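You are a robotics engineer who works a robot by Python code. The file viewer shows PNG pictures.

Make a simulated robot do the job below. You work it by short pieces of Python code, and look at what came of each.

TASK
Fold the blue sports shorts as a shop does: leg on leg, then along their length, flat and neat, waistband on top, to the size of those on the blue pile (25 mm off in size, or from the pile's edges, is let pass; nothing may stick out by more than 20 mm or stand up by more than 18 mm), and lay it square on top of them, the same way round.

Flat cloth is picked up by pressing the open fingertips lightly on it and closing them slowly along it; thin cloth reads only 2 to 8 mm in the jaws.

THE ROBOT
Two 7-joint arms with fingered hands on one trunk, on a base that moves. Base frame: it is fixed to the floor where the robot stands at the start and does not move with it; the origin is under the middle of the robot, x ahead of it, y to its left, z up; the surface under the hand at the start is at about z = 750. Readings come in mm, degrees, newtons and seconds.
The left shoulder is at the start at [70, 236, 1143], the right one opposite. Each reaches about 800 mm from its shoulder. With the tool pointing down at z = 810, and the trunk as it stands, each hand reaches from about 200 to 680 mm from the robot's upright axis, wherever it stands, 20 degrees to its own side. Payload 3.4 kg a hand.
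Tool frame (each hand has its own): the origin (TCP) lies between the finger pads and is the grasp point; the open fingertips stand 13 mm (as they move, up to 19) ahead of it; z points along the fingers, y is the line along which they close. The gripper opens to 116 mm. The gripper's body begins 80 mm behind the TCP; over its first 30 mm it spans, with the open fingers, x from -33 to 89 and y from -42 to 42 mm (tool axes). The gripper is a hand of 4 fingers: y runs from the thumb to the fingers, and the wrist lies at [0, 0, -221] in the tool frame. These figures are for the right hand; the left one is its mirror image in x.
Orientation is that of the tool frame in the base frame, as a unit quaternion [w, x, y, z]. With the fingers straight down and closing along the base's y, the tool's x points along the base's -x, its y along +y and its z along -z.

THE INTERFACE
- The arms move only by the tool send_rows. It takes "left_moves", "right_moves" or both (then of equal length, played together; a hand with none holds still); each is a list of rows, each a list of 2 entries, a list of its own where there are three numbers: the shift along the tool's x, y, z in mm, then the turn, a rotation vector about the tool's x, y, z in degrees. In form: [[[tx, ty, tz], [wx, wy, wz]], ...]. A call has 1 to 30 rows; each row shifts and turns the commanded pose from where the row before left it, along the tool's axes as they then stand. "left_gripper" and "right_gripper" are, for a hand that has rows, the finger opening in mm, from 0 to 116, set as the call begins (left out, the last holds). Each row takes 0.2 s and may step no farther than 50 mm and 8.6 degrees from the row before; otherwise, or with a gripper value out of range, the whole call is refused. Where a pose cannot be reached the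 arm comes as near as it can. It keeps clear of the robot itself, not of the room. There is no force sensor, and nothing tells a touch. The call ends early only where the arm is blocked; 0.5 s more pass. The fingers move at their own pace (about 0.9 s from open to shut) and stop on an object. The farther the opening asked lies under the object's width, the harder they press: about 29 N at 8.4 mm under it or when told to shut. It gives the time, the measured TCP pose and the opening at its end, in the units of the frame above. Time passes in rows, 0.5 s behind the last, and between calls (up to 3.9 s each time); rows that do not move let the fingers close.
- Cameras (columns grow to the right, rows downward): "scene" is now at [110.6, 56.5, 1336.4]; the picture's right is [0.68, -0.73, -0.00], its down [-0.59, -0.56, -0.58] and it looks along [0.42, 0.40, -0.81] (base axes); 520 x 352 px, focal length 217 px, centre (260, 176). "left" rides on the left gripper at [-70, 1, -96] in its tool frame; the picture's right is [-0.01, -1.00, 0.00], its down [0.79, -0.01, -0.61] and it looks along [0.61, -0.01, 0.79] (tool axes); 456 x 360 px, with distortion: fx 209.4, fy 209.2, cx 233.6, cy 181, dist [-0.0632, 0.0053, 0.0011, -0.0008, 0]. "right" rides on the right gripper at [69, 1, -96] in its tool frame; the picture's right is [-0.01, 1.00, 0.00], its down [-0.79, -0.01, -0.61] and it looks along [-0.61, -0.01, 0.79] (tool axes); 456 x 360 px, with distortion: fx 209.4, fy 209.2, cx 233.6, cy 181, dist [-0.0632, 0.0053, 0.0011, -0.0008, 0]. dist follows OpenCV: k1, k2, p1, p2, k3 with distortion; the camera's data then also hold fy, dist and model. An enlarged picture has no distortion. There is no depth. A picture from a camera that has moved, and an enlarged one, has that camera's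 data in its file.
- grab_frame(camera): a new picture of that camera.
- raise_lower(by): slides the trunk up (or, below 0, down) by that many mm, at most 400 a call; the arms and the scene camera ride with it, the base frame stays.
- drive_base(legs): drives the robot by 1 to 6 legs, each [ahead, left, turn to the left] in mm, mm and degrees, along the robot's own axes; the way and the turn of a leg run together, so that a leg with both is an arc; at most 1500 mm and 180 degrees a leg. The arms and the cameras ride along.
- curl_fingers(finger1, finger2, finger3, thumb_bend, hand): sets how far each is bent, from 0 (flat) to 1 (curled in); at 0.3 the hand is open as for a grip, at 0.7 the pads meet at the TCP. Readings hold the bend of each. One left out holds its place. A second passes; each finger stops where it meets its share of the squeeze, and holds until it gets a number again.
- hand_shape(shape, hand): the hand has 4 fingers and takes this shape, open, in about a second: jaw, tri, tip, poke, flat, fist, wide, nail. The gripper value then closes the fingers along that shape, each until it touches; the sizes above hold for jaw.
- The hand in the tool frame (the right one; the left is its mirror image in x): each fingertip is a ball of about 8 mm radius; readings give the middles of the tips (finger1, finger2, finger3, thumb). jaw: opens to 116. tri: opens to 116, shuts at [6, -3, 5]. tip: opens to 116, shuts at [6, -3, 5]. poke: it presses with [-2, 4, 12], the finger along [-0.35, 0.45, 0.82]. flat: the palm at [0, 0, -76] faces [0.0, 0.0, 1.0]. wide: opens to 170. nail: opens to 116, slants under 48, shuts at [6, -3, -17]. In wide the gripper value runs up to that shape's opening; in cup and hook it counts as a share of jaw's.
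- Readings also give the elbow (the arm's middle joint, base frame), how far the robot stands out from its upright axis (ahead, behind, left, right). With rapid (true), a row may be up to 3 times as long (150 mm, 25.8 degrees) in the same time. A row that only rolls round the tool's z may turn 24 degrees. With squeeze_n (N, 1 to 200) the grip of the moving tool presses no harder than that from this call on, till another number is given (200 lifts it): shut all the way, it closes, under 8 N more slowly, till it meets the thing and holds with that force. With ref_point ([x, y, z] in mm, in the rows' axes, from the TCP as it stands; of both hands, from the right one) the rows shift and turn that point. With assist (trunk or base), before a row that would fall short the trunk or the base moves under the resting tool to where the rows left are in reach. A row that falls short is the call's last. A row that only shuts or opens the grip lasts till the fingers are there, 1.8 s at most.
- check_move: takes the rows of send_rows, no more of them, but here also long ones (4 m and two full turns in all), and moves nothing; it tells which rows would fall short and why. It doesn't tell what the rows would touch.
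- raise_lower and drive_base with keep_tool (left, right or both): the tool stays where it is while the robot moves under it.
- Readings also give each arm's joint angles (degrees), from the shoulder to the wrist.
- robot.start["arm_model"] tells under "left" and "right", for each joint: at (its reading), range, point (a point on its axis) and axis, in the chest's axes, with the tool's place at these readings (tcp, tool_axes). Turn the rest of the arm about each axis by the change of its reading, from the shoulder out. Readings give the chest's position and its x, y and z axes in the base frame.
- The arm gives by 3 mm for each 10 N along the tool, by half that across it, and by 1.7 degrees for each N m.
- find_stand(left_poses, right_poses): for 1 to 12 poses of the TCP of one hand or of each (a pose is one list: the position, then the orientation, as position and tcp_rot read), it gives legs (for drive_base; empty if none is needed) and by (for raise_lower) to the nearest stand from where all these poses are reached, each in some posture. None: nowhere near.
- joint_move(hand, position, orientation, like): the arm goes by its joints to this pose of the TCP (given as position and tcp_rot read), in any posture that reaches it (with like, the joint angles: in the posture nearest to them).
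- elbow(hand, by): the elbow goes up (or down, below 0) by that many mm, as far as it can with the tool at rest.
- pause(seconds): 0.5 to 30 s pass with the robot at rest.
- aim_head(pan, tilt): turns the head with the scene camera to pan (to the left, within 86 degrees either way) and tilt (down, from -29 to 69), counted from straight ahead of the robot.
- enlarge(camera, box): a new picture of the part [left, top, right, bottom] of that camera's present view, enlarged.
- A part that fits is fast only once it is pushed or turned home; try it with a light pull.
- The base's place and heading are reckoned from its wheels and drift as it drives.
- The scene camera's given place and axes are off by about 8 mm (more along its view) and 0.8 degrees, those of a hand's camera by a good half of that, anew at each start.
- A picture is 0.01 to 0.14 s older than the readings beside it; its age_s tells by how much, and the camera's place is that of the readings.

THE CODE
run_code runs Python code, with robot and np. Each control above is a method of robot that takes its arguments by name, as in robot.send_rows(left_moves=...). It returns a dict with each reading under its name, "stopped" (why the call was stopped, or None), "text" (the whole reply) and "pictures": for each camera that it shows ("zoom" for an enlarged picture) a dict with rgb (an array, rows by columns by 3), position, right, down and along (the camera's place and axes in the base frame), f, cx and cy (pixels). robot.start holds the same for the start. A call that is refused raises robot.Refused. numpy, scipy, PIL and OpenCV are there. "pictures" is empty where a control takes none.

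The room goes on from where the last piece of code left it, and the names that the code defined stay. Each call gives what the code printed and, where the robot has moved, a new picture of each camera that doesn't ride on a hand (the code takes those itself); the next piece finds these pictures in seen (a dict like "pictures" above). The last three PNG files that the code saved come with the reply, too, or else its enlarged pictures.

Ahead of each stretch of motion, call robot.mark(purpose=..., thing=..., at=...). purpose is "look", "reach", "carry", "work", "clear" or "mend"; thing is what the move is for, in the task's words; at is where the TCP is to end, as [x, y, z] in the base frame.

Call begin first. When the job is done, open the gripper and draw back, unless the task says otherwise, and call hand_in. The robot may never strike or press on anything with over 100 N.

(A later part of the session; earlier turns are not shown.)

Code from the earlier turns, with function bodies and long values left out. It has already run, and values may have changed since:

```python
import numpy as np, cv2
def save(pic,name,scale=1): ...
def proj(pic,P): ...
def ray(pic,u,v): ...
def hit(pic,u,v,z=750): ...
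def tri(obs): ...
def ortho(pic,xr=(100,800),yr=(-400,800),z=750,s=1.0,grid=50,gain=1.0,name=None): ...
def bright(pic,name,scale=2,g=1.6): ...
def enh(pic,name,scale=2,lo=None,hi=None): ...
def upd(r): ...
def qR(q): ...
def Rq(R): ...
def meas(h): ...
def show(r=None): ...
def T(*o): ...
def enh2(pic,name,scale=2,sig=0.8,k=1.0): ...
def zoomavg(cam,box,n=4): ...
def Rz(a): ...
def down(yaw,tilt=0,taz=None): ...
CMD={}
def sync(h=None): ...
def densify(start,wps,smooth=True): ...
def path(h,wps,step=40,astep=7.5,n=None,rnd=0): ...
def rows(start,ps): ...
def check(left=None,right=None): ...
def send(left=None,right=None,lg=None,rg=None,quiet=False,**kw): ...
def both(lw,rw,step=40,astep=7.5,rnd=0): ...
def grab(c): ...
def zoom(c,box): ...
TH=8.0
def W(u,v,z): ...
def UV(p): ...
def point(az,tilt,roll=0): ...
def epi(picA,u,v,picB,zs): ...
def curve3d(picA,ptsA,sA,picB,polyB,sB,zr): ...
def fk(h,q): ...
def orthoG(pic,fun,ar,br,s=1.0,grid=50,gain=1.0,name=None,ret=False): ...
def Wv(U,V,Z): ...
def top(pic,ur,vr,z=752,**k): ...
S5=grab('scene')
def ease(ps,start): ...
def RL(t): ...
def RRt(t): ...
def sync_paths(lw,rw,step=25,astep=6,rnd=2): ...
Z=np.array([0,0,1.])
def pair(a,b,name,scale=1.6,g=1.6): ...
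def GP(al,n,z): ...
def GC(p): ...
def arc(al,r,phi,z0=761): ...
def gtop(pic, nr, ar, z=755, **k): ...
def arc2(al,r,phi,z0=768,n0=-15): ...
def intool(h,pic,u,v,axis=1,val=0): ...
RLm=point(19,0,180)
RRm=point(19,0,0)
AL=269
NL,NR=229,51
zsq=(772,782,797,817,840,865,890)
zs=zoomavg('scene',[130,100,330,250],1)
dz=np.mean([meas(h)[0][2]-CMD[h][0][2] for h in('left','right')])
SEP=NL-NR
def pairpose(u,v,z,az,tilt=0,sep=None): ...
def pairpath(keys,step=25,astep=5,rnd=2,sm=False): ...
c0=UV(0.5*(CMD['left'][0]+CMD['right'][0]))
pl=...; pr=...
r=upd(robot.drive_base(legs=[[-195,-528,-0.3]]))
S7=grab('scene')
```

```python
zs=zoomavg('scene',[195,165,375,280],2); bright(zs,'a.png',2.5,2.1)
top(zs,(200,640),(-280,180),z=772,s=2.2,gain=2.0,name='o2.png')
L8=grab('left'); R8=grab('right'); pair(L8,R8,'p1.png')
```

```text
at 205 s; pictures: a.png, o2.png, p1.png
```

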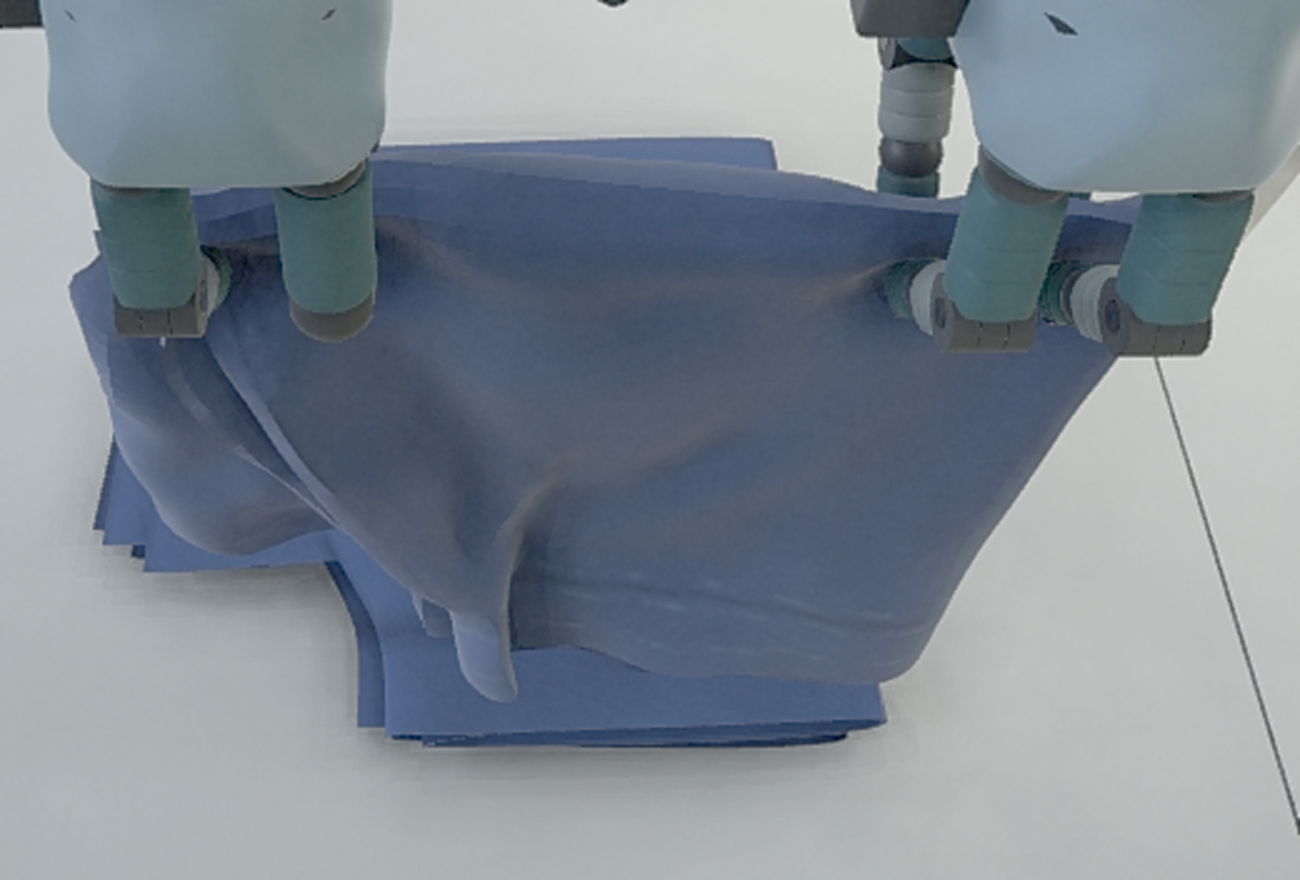

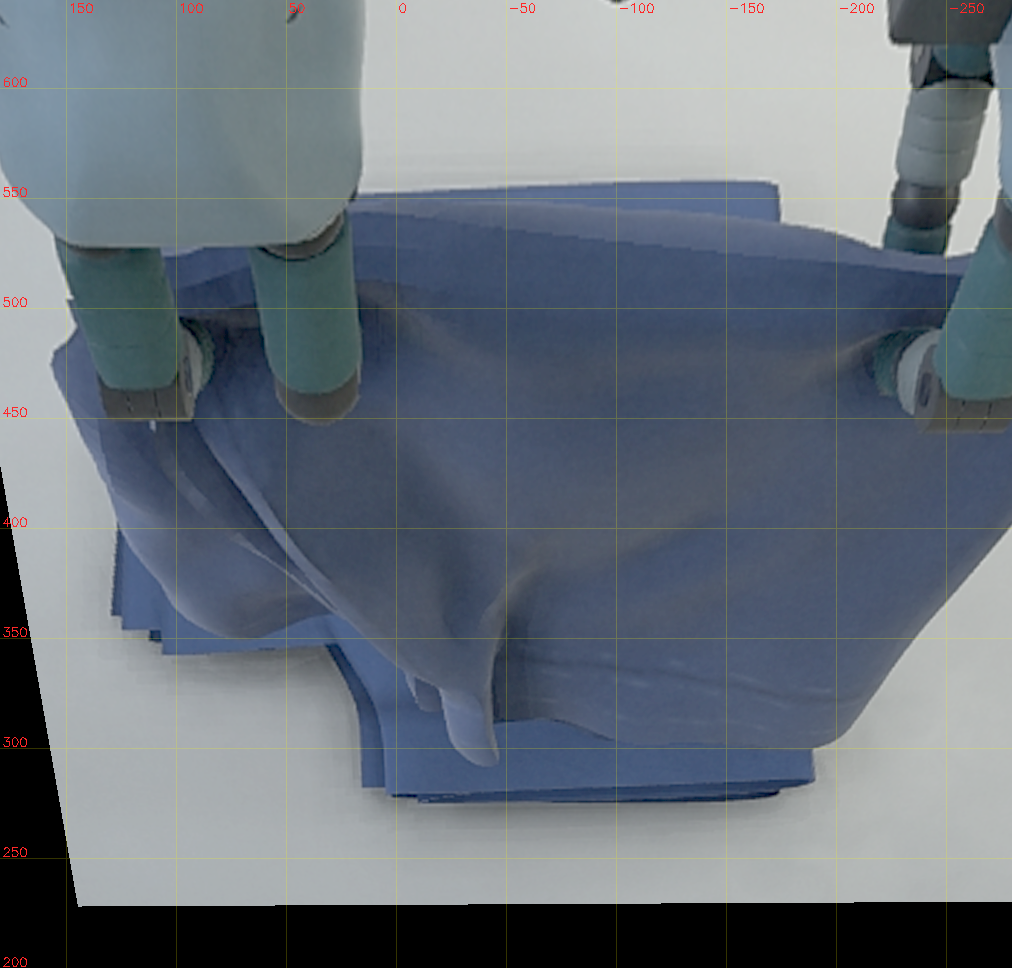

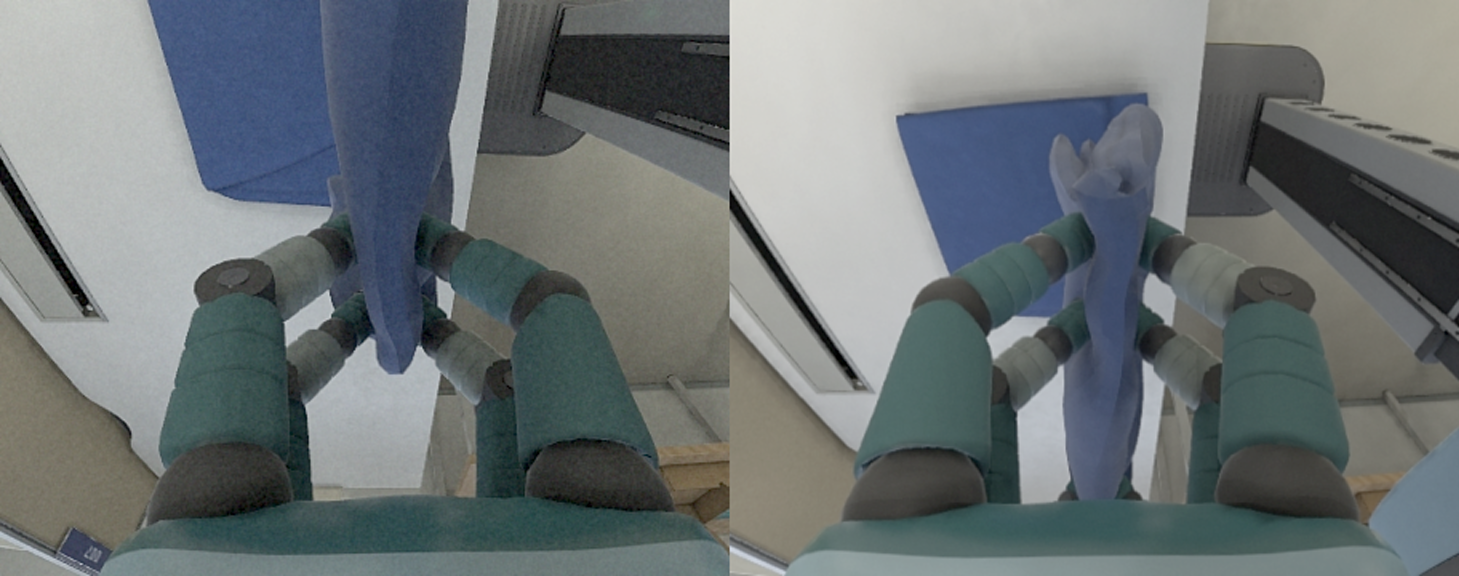

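```python
zr=zoomavg('right',[90,40,290,130],3); bright(zr,'a.png',2.4,1.6)
zl=zoomavg('left',[80,40,230,150],3); bright(zl,'b.png',2.0,1.6)
print('far right',UV(T((R8,897-729.6,116,1.6),(zs,773,142,2.5))[0]),T((R8,897-729.6,116,1.6),(zs,773,142,2.5))[1])
print('near right',UV(T((R8,1147-729.6,93,1.6),(zs,887,720,2.5))[0]))
for z in(765,775,785):
    print(z,'R far',UV(hit(R8,(897-729.6)/1.6,116/1.6,z)),'R near',UV(hit(R8,(1147-729.6)/1.6,93/1.6,z)),'L far',UV(hit(L8,205/1.6,188/1.6,z)),'L edge',UV(hit(L8,148/1.6,0,z)),'R edge',UV(hit(R8,(945-729.6)/1.6,265/1.6,z)))
    print('   S far',UV(hit(zs,773/2.5,142/2.5,z)),'S near',UV(hit(zs,887/2.5,720/2.5,z)),'S near left',UV(hit(zs,385/2.5,735/2.5,z)),'hem',UV(hit(zs,145/2.5,572/2.5,z)))
print('desk edge R',UV(hit(R8,(1208-729.6)/1.6,0,750)),UV(hit(R8,(1186-729.6)/1.6,230/1.6,750)),'L',UV(hit(L8,497/1.6,0,750)),UV(hit(L8,470/1.6,220/1.6,750)))
print('desk edge S',UV(hit(S7,0,746/2.5,750)),UV(hit(S7,700/2.5,722/2.5,750)),UV(hit(S7,1150/2.5,706/2.5,750)))
```

```text
far right [ 555.5 -172.4  780.3] [5.3 5.3]
near right [ 293.  -189.7  759. ]
765 R far [ 570.3 -168.6  765. ] R near [ 298.3 -186.   765. ] L far [550.9  95.4 765. ] L edge [557.9 -91.4 765. ] R edge [570.4  27.3 765. ]
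   S far [ 559.4 -176.3  765. ] S near [ 287.2 -192.5  765. ] S near left [280.5   4.8 765. ] hem [344.4 106.7 765. ]
775 R far [ 564.6 -170.1  775. ] R near [ 299.4 -187.1  775. ] L far [545.8  91.7 775. ] L edge [552.6 -90.4 775. ] R edge [564.6  20.8 775. ]
   S far [ 552.8 -174.   775. ] S near [ 284.8 -190.   775. ] S near left [278.3   4.3 775. ] hem [341.1 104.6 775. ]
785 R far [ 558.9 -171.7  785. ] R near [ 300.6 -188.2  785. ] L far [540.6  88.  785. ] L edge [547.2 -89.4 785. ] R edge [558.9  14.3 785. ]
   S far [ 546.2 -171.7  785. ] S near [ 282.4 -187.5  785. ] S near left [276.    3.8 785. ] hem [337.9 102.5 785. ]
desk edge R [ 242.6 -267.1  750. ] [231.6 -18.2 750. ] L [225.2 -92.3 750. ] [212.7 142.8 750. ]
desk edge S [191.8 663.2 750. ] [218.3 -83.4 750. ] [ 236.6 -580.7  750. ]
at 205 s; pictures: a.png, b.png
```

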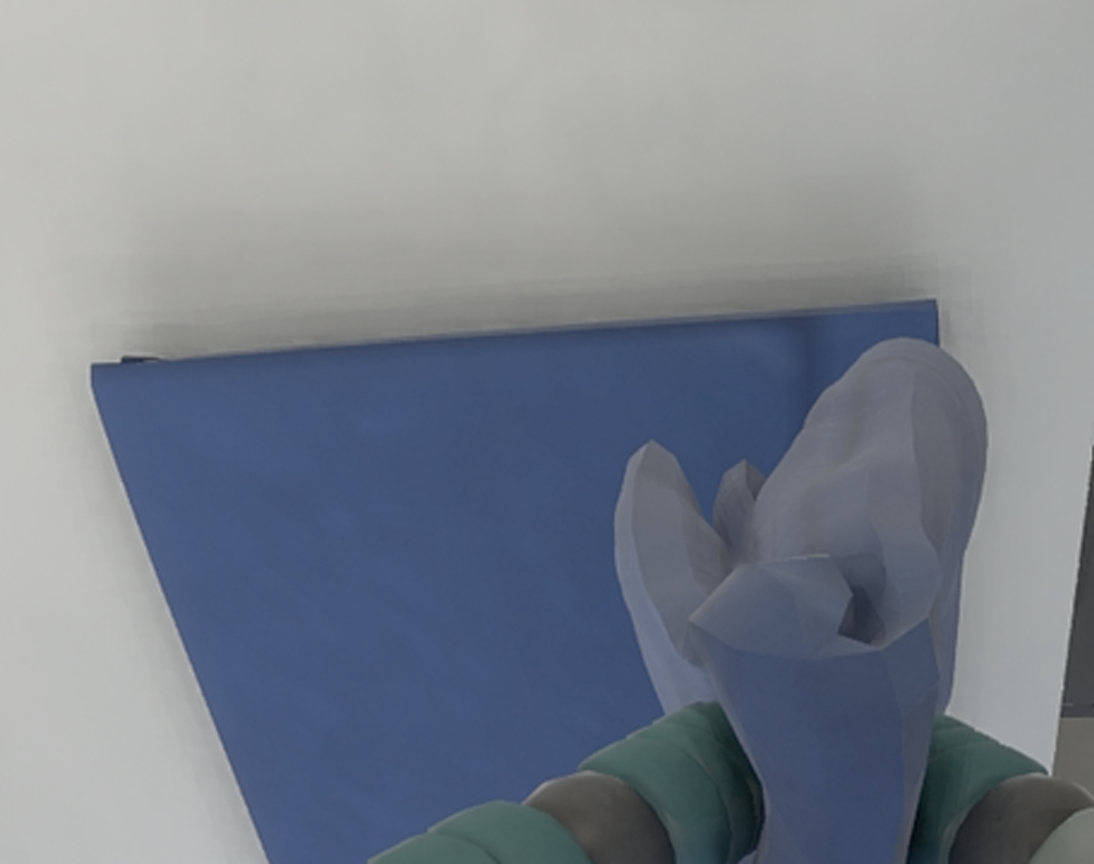

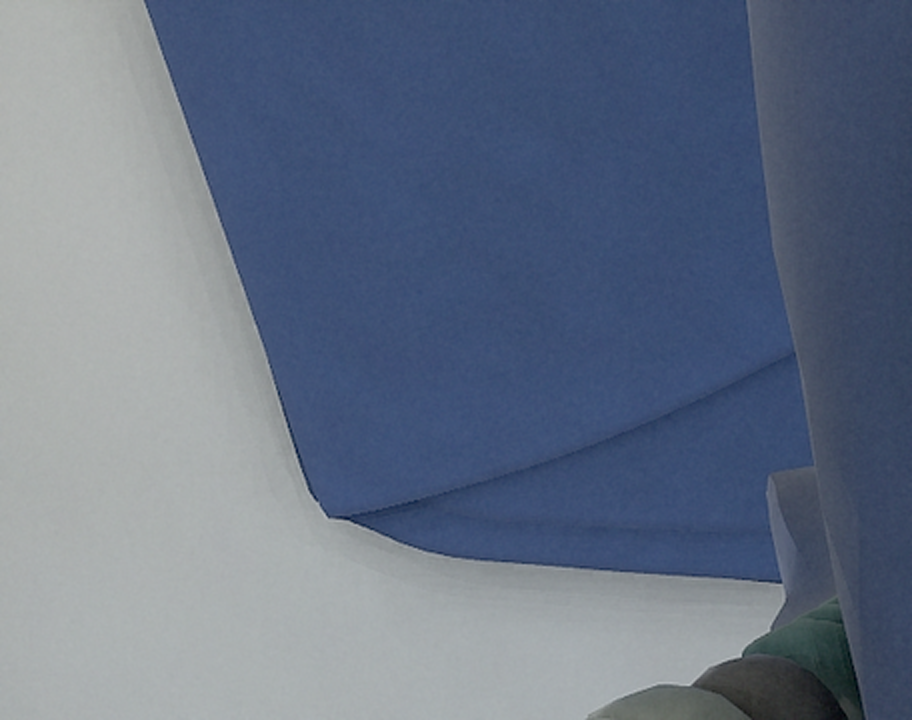

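```python
AZ=92.3
def vline(u): return -46+(u-526)*np.tan(np.radians(2.3))
c0=UV(0.5*(CMD['left'][0]+CMD['right'][0])); print(c0)
keys=[(c0[0],c0[1],c0[2],89.8,0),(308,vline(308),1045,AZ,0),(306,vline(306),1022,AZ,0),(314,vline(314),995,AZ,0),(328,vline(328),964,AZ,0),(378,vline(378),938,AZ,-4),(432,vline(432),890,AZ,-12)]
pl,pr=pairpath(keys,step=12,astep=4,rnd=1)
print(len(pl)); c=check(left=pl,right=pr)
if 'every row is in reach' in c['text']:
    robot.mark(purpose='carry',thing='folded blue sports shorts',at=list(W(526,-135,800)))
    send(left=pl,right=pr)
    zs=zoomavg('scene',[195,150,375,280],1); bright(zs,'a.png',2.5,2.1)
    L8=grab('left'); R8=grab('right'); pair(L8,R8,'p1.png')
```

```text
[ 345.3  -69.  1065.4]
22
every row is in reach
left fingertips at the last pose, as now bent (base frame): [[430.0, 81.0, 883.0], [422.0, 118.0, 884.0], [405.0, 115.0, 886.0], [414.0, 79.0, 888.0]]
right fingertips at the last pose, as now bent (base frame): [[441.0, -98.0, 889.0], [436.0, -61.0, 889.0], [453.0, -58.0, 885.0], [459.0, -96.0, 886.0]]
left at [418.3  97.4 890.4] err [-0.5 -1.   0.4] ang 0.3 gap 1.2 tipz [5.1, 5.5, 6.2, 4.0] q [76.4, 26.0, -92.4, 91.0, 88.4, -86.3, 67.1]
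right at [450.6 -78.1 889.9] err [-0.  -1.4 -0.1] ang 0.2 gap 4.0 tipz [3.9, 4.3, 3.7, 2.8] q [72.2, 32.9, -86.8, 93.3, 84.8, -90.5, -121.6]
at 210 s; pictures: scene, a.png, p1.png
```

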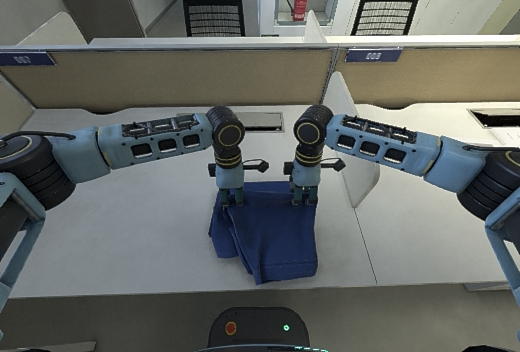

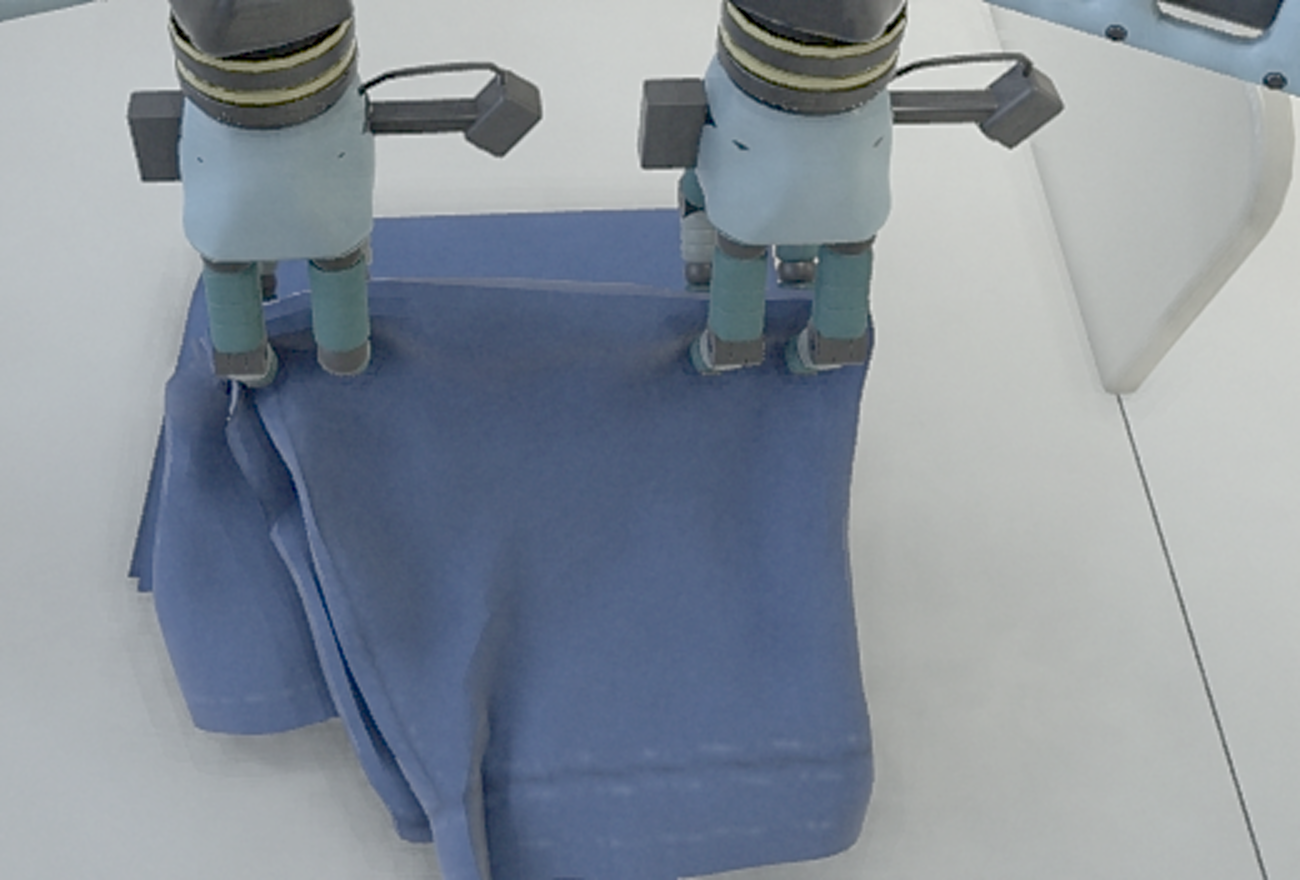

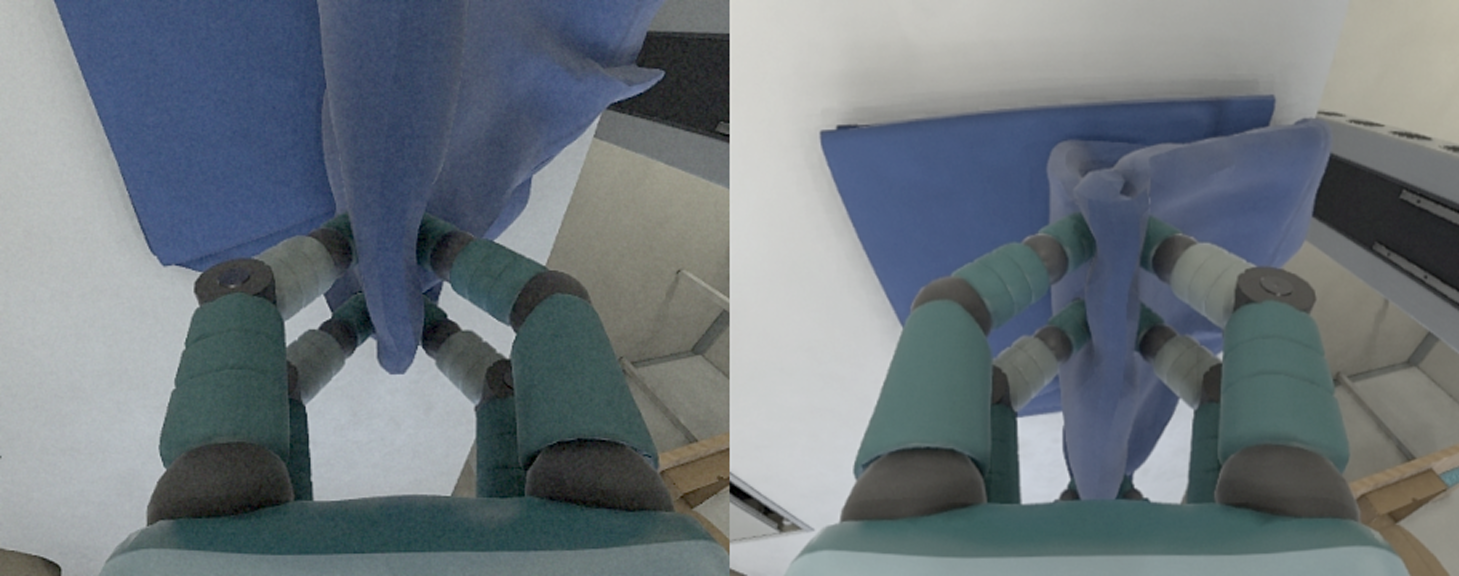

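```python
zs=zoomavg('scene',[190,170,350,295],2); bright(zs,'a.png',2.5,2.1)
top(zs,(180,620),(-280,180),z=785,s=2.2,gain=2.0,name='o2.png')
top(R8,(180,620),(-280,180),z=785,s=2.2,gain=1.6,name='o1.png')
```

```text
at 210 s; pictures: a.png, o2.png, o1.png
```

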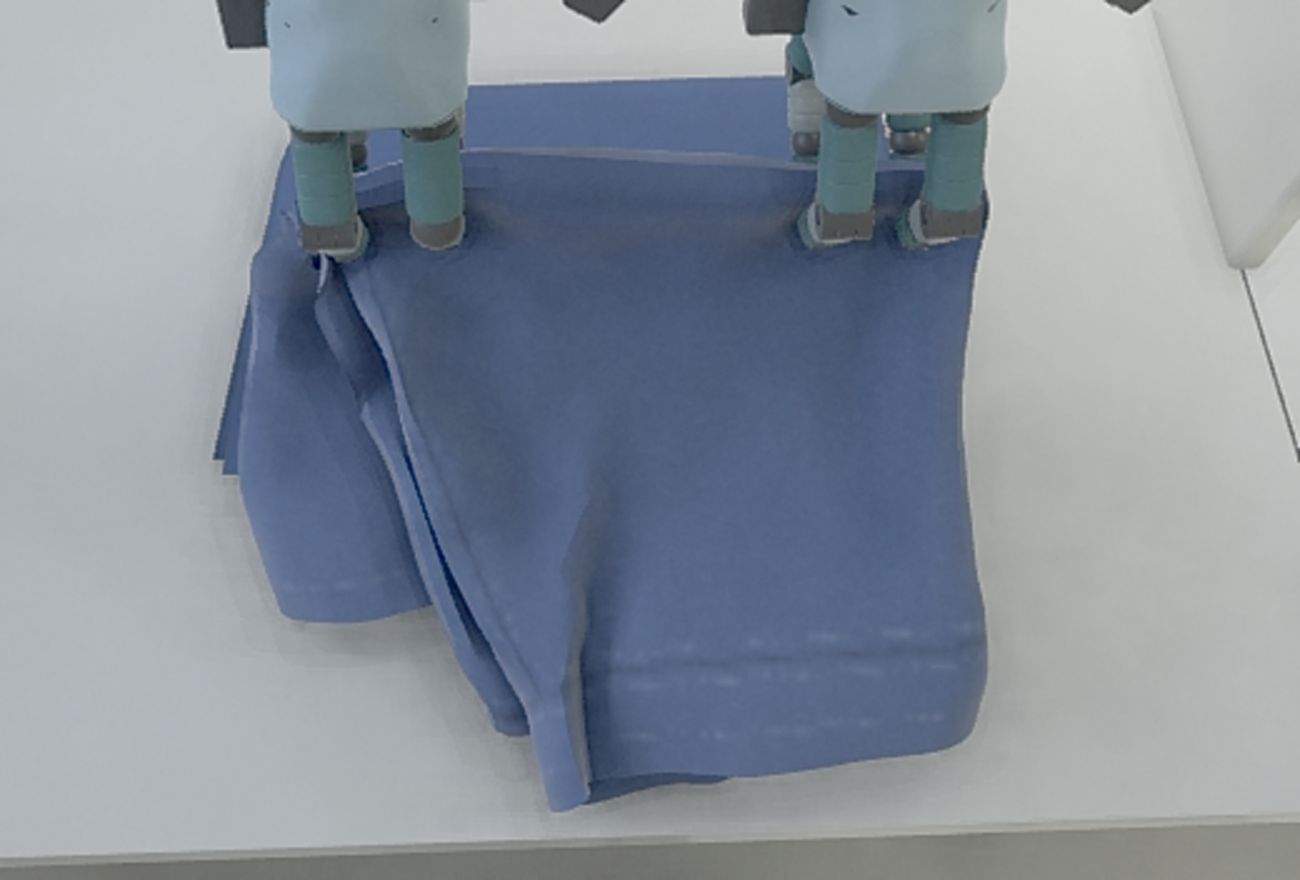

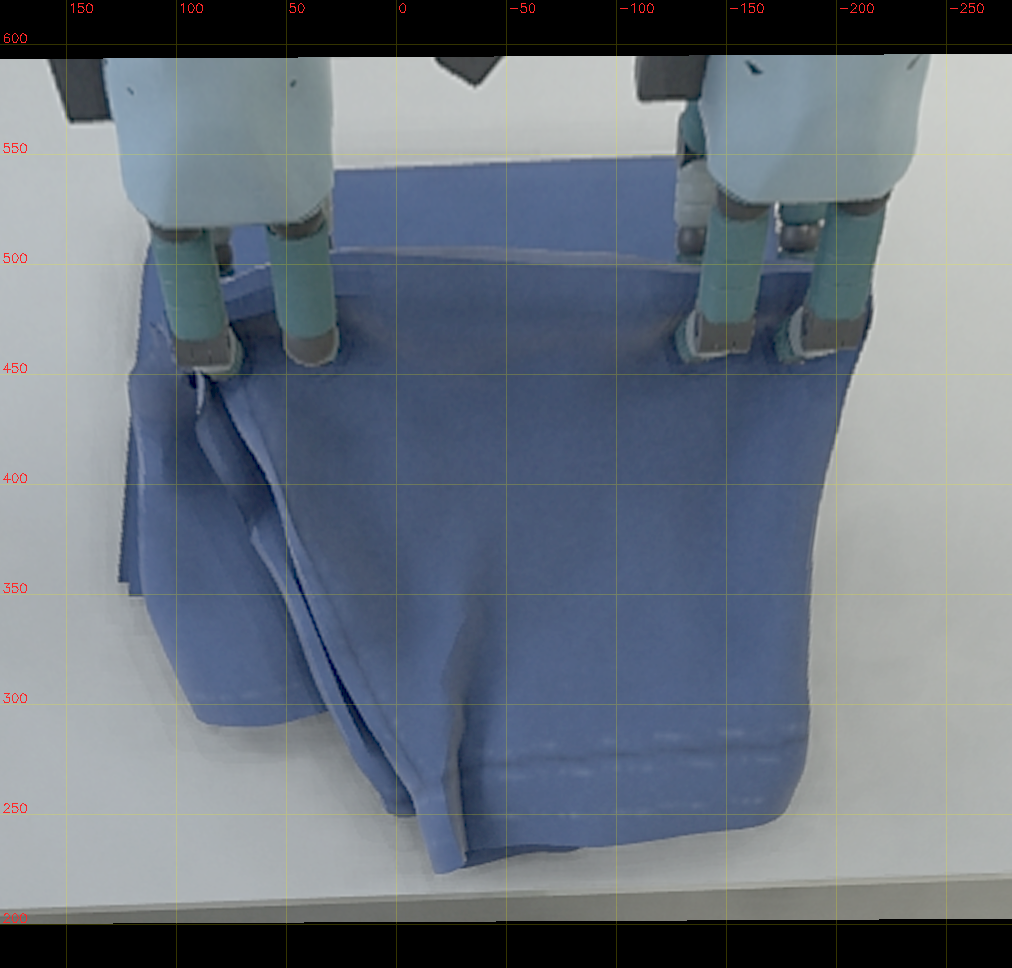

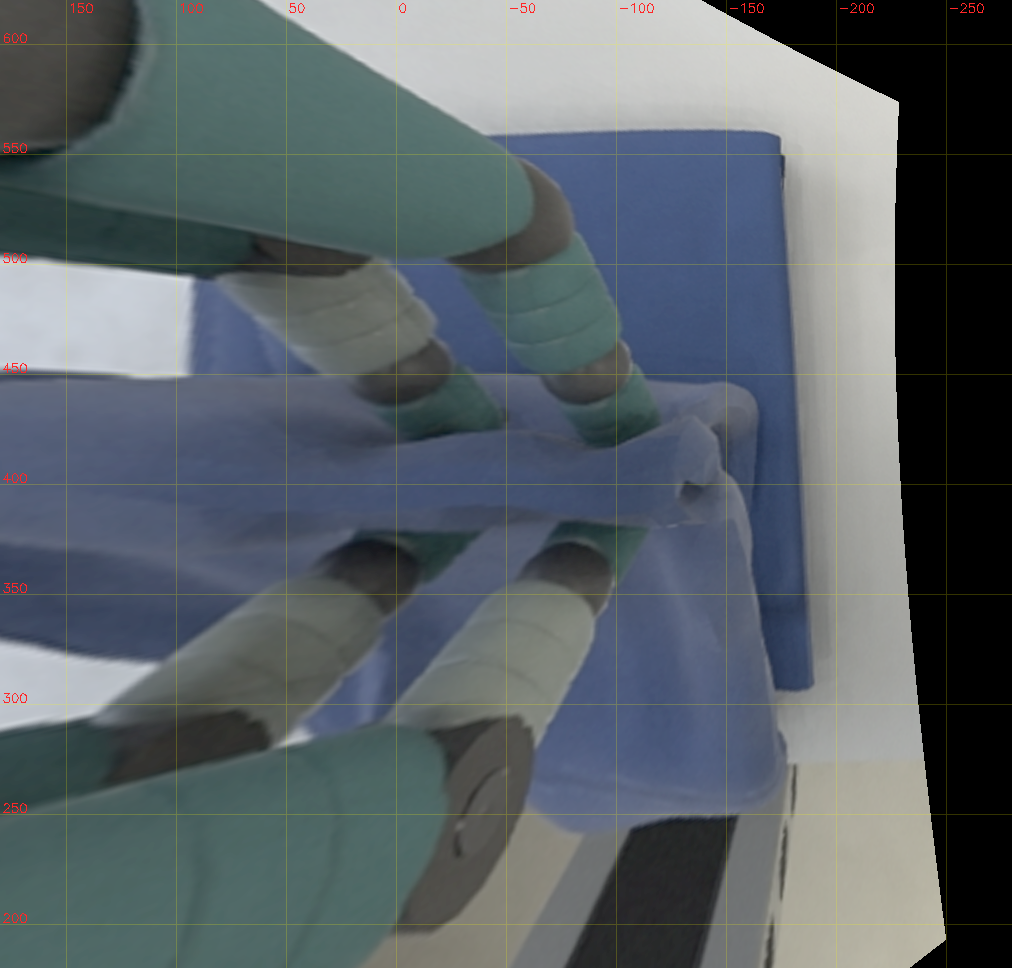

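```python
r=upd(robot.drive_base(legs=[[80,0,0]],keep_tool='both')); print(r['stopped'])
r=upd(robot.raise_lower(by=-70,keep_tool='both')); show()
print([np.round(meas(h)[0]-CMD[h][0],1) for h in('left','right')]); sync()
c0=UV(0.5*(CMD['left'][0]+CMD['right'][0])); print(c0)
def vline(u): return -48+(u-526)*np.tan(np.radians(2.3))
keys=[(c0[0],c0[1],c0[2],AZ,-12),(478,vline(478),850,AZ,-25),(512,vline(512),820,AZ,-38),(524,vline(524),808,AZ,-40)]
pl,pr=pairpath(keys,step=10,astep=3,rnd=1)
print(len(pl)); c=check(left=pl,right=pr)
if 'every row is in reach' in c['text']:
    send(left=pl,right=pr)
    zs=zoomavg('scene',[180,160,360,310],2); bright(zs,'a.png',2.5,2.1)
    top(zs,(180,620),(-280,180),z=785,s=2.2,gain=2.0,name='o2.png')
    L8=grab('left'); R8=grab('right'); pair(L8,R8,'p1.png')
```

```text
None
t 213.9 stopped None base [84.5, -17.2, 8.4] chest [87.5, -17.0, 1147.7]
left [418.1, 96.6, 891.2] [-0.066, 0.638, 0.763, -0.079] gap 1.2 q [82.1, 33.1, -89.0, 113.9, 94.3, -91.1, 82.8] elb [342.0, 385.0, 1115.0]
right [450.0, -78.3, 891.0] [0.078, 0.763, -0.639, -0.067] gap 4.0 q [76.7, 41.7, -83.2, 117.2, 91.5, -95.9, -106.4] elb [426.0, -369.0, 1100.0]
[array([-0.7, -1.8,  1.2]), array([-0.6, -1.6,  1. ])]
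[431.1 -51.3 891.1]
13
every row is in reach
left fingertips at the last pose, as now bent (base frame): [[517.0, 96.0, 798.0], [510.0, 133.0, 798.0], [496.0, 131.0, 809.0], [505.0, 95.0, 809.0]]
right fingertips at the last pose, as now bent (base frame): [[533.0, -82.0, 813.0], [528.0, -45.0, 812.0], [541.0, -42.0, 800.0], [548.0, -81.0, 802.0]]
left at [509.6 112.9 807.5] err [-0.1  0.  -0.5] ang 0.2 gap 1.2 tipz [5.1, 5.5, 6.2, 4.0] q [71.8, 4.4, -90.5, 40.6, 104.7, -106.4, 40.0]
right at [541.6 -61.8 807.7] err [ 0.1  0.5 -0.3] ang 0.2 gap 4.3 tipz [3.9, 4.3, 3.7, 3.8] q [70.7, 8.9, -87.2, 42.8, 98.7, -109.7, -145.7]
at 217 s; pictures: scene, a.png, o2.png, p1.png
```

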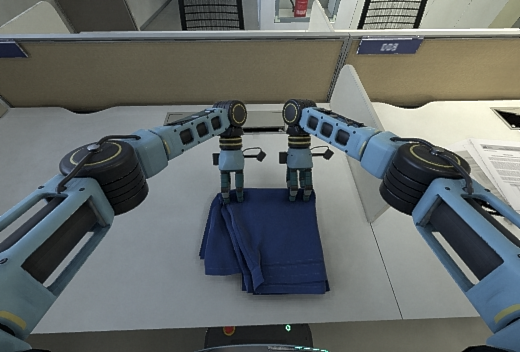

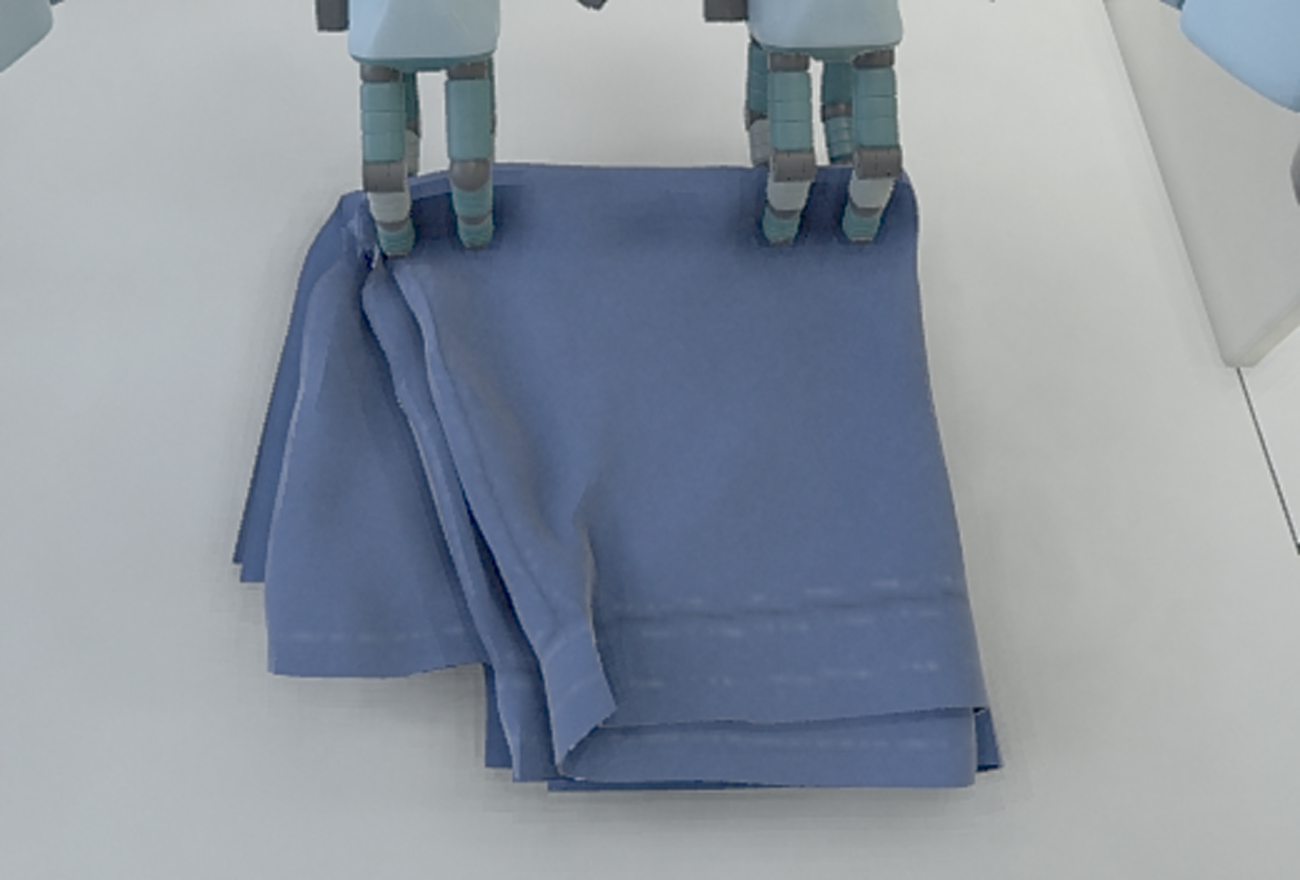

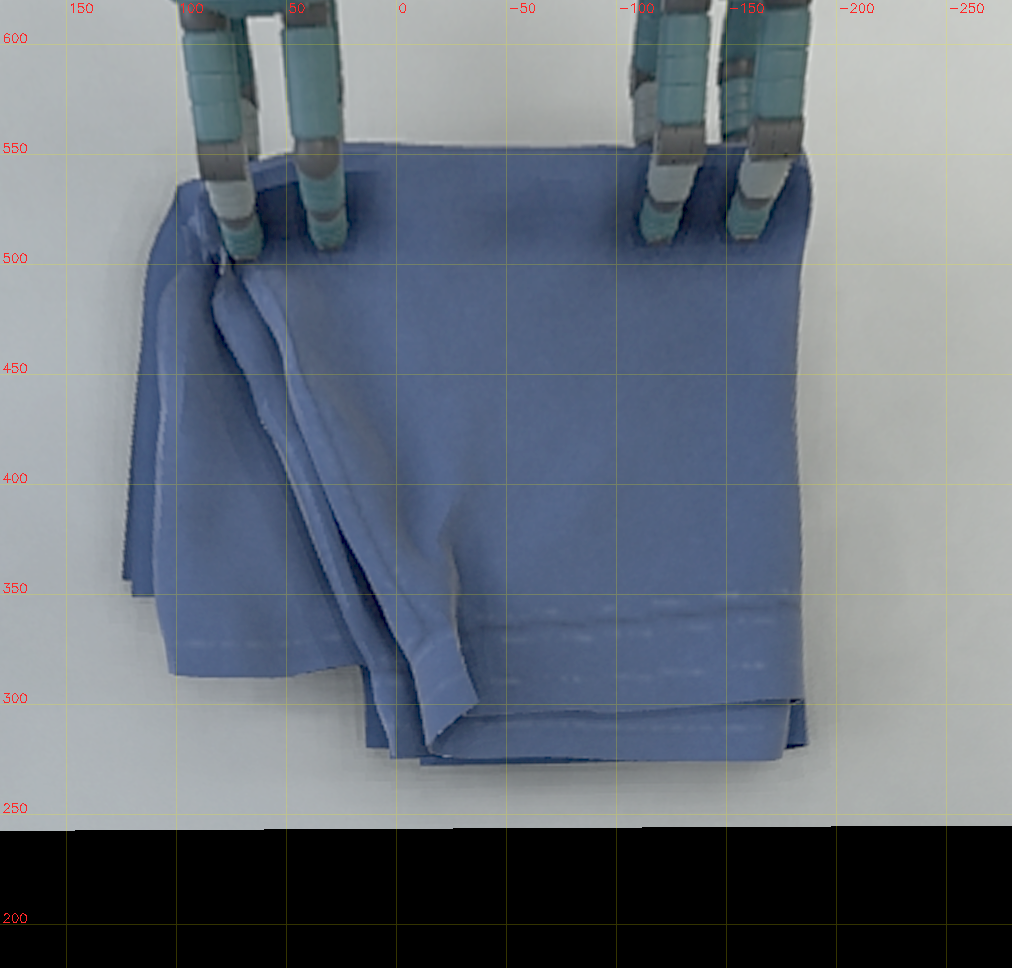

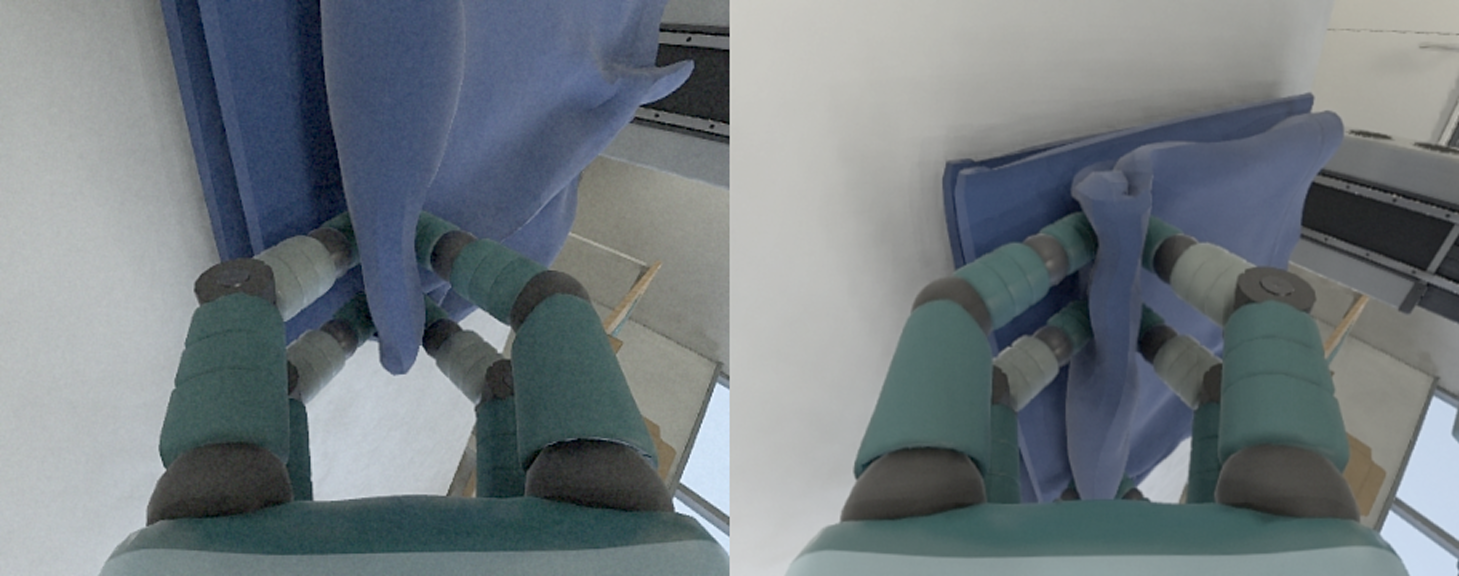

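```python
keys=[(524,vline(524),808,AZ,-40),(533,vline(533)-1,806,AZ,-40),(540,vline(540)-1,802,AZ,-40)]
pl,pr=pairpath(keys,step=6,astep=3,rnd=0)
c=check(left=pl,right=pr)
if 'every row is in reach' in c['text']:
    send(left=pl,right=pr)
    zs=zoomavg('scene',[180,160,360,310],2)
    top(zs,(180,620),(-280,180),z=785,s=2.2,gain=2.0,name='o2.png')
    L8=grab('left'); R8=grab('right'); pair(L8,R8,'p1.png')
```

```text
every row is in reach
left fingertips at the last pose, as now bent (base frame): [[533.0, 98.0, 792.0], [526.0, 135.0, 792.0], [512.0, 133.0, 803.0], [521.0, 97.0, 803.0]]
right fingertips at the last pose, as now bent (base frame): [[549.0, -81.0, 807.0], [544.0, -43.0, 806.0], [557.0, -40.0, 794.0], [563.0, -79.0, 796.0]]
left at [525.5 115.1 802.4] err [-0.1  0.3  0.4] ang 0.3 gap 1.2 tipz [5.1, 5.5, 6.2, 4.0] q [71.9, -6.6, -91.6, 18.6, 102.5, -108.7, 28.7]
right at [557.7 -59.4 802.1] err [0.3 1.  0.1] ang 0.2 gap 4.3 tipz [3.9, 4.3, 3.7, 3.8] q [71.4, -0.6, -88.3, 24.0, 96.5, -110.7, -155.8]
at 218 s; pictures: scene, o2.png, p1.png
```

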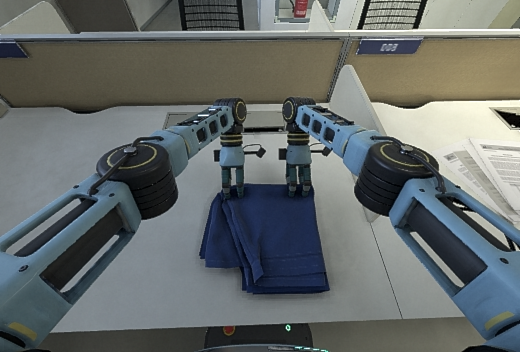

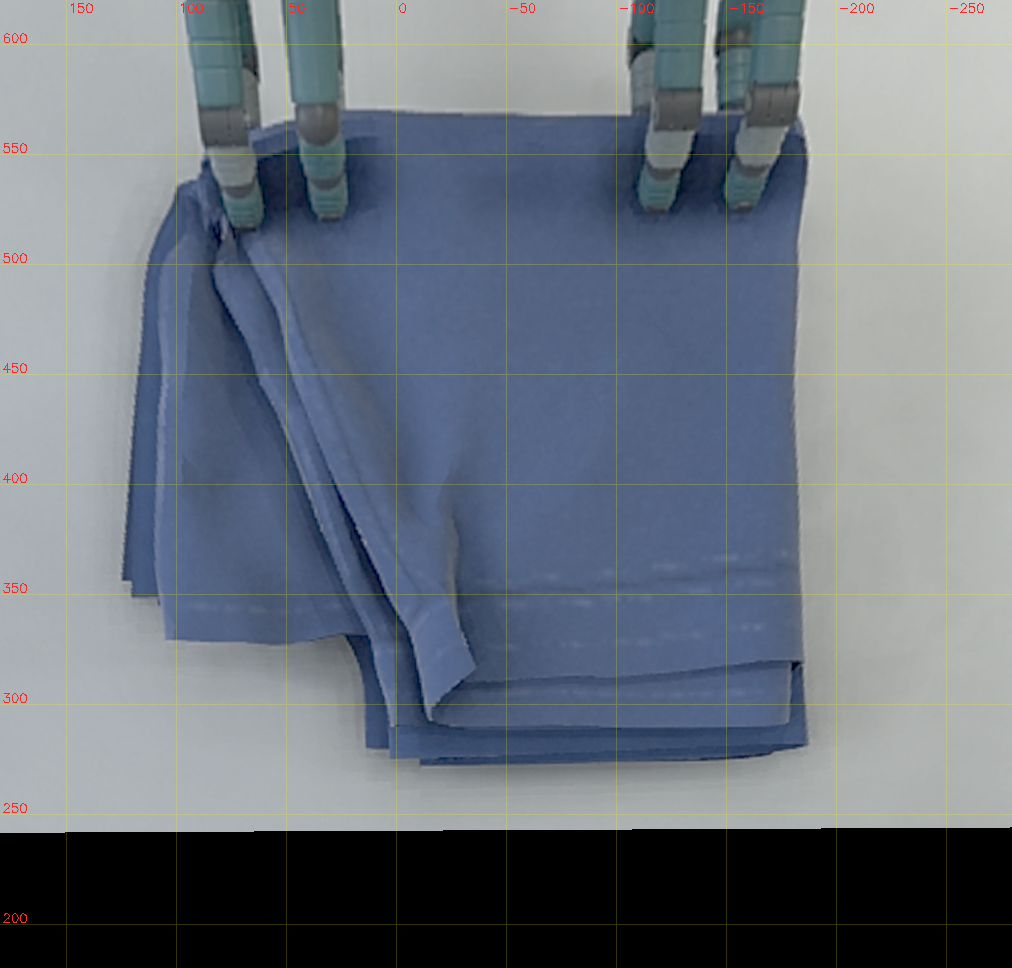

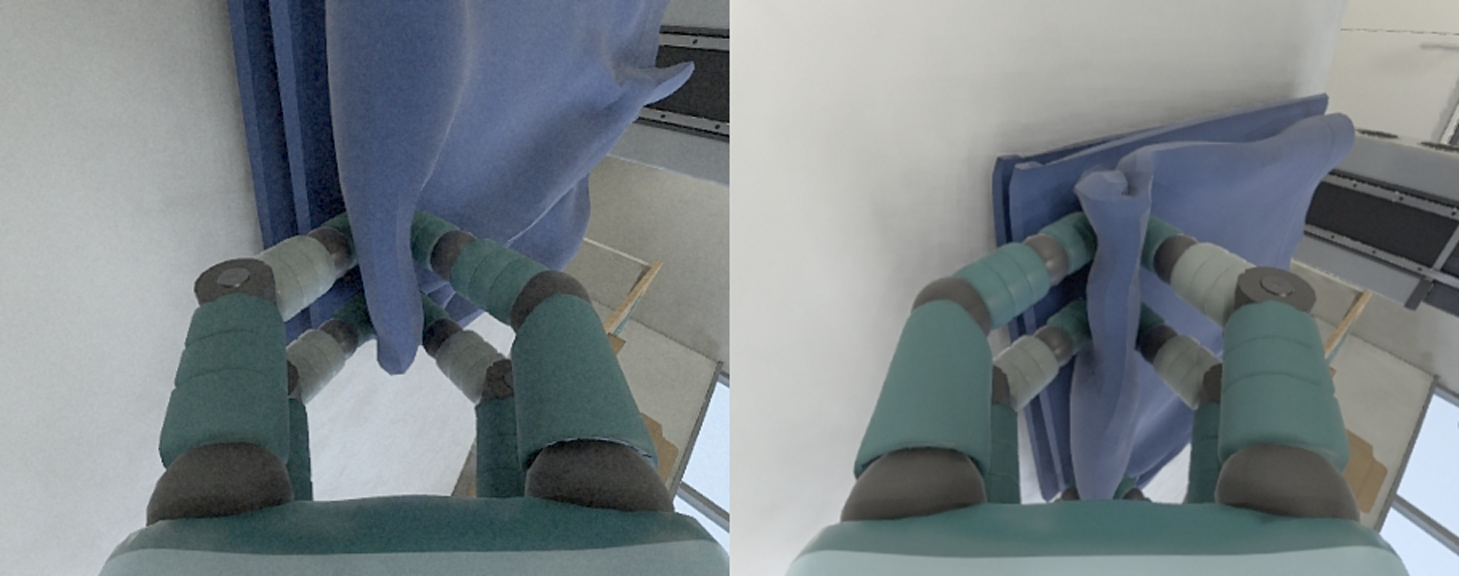

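```python
keys=[(540,vline(540)-1,802,AZ,-40),(541,vline(540)-1,806,AZ,-34),(543,vline(540)-1,809,AZ,-27),(547,vline(540)-1,812,AZ,-22)]
pl,pr=pairpath(keys,step=6,astep=5,rnd=0)
keys2=[keys[-1],(554,vline(540),835,AZ,-17),(550,vline(540),885,AZ,-8)]
pl2,pr2=pairpath(keys2,step=15,astep=5,rnd=1)
c=check(left=pl+pl2,right=pr+pr2)
if 'every row is in reach' in c['text']:
    robot.mark(purpose='clear',thing='folded blue sports shorts',at=list(pr2[-1][0]))
    send(left=pl,right=pr,lg=56,rg=56)
    pair(grab('left'),grab('right'),'p0.png')
    send(left=pl2,right=pr2)
    zs=zoomavg('scene',[180,160,360,310],2)
    top(zs,(180,620),(-280,180),z=785,s=2.2,gain=2.0,name='o2.png')
    L9=grab('left'); R9=grab('right'); pair(L9,R9,'p1.png')
```

```text
every row is in reach
left fingertips at the last pose, as now bent (base frame): [[547.0, 101.0, 878.0], [540.0, 138.0, 878.0], [521.0, 135.0, 880.0], [531.0, 99.0, 881.0]]
right fingertips at the last pose, as now bent (base frame): [[557.0, -78.0, 883.0], [553.0, -40.0, 882.0], [570.0, -37.0, 880.0], [575.0, -76.0, 881.0]]
left at [533.  116.3 810.9] err [ 0.5  0.6 -1.1] ang 0.4 gap 56.7 tipz [4.6, 4.9, 4.9, 4.1] q [76.1, 15.5, -92.7, 64.8, 97.8, -92.4, 51.1]
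right at [565.1 -58.3 811.6] err [ 0.8  1.1 -0.4] ang 0.3 gap 56.7 tipz [3.9, 4.4, 4.0, 5.2] q [73.8, 20.5, -88.2, 66.8, 92.7, -96.4, -135.5]
left at [535.8 118.3 884.2] err [ 0.5  1.2 -0.8] ang 0.2 gap 56.4 tipz [4.6, 4.9, 4.9, 4.1] q [85.4, 25.1, -91.5, 87.6, 93.1, -89.8, 64.3]
right at [567.  -58.2 884.5] err [-0.2 -0.2 -0.5] ang 0.4 gap 56.4 tipz [3.9, 4.4, 4.3, 5.2] q [81.3, 31.0, -86.0, 89.9, 88.9, -94.0, -123.1]
at 222 s; pictures: scene, p0.png, o2.png, p1.png
```

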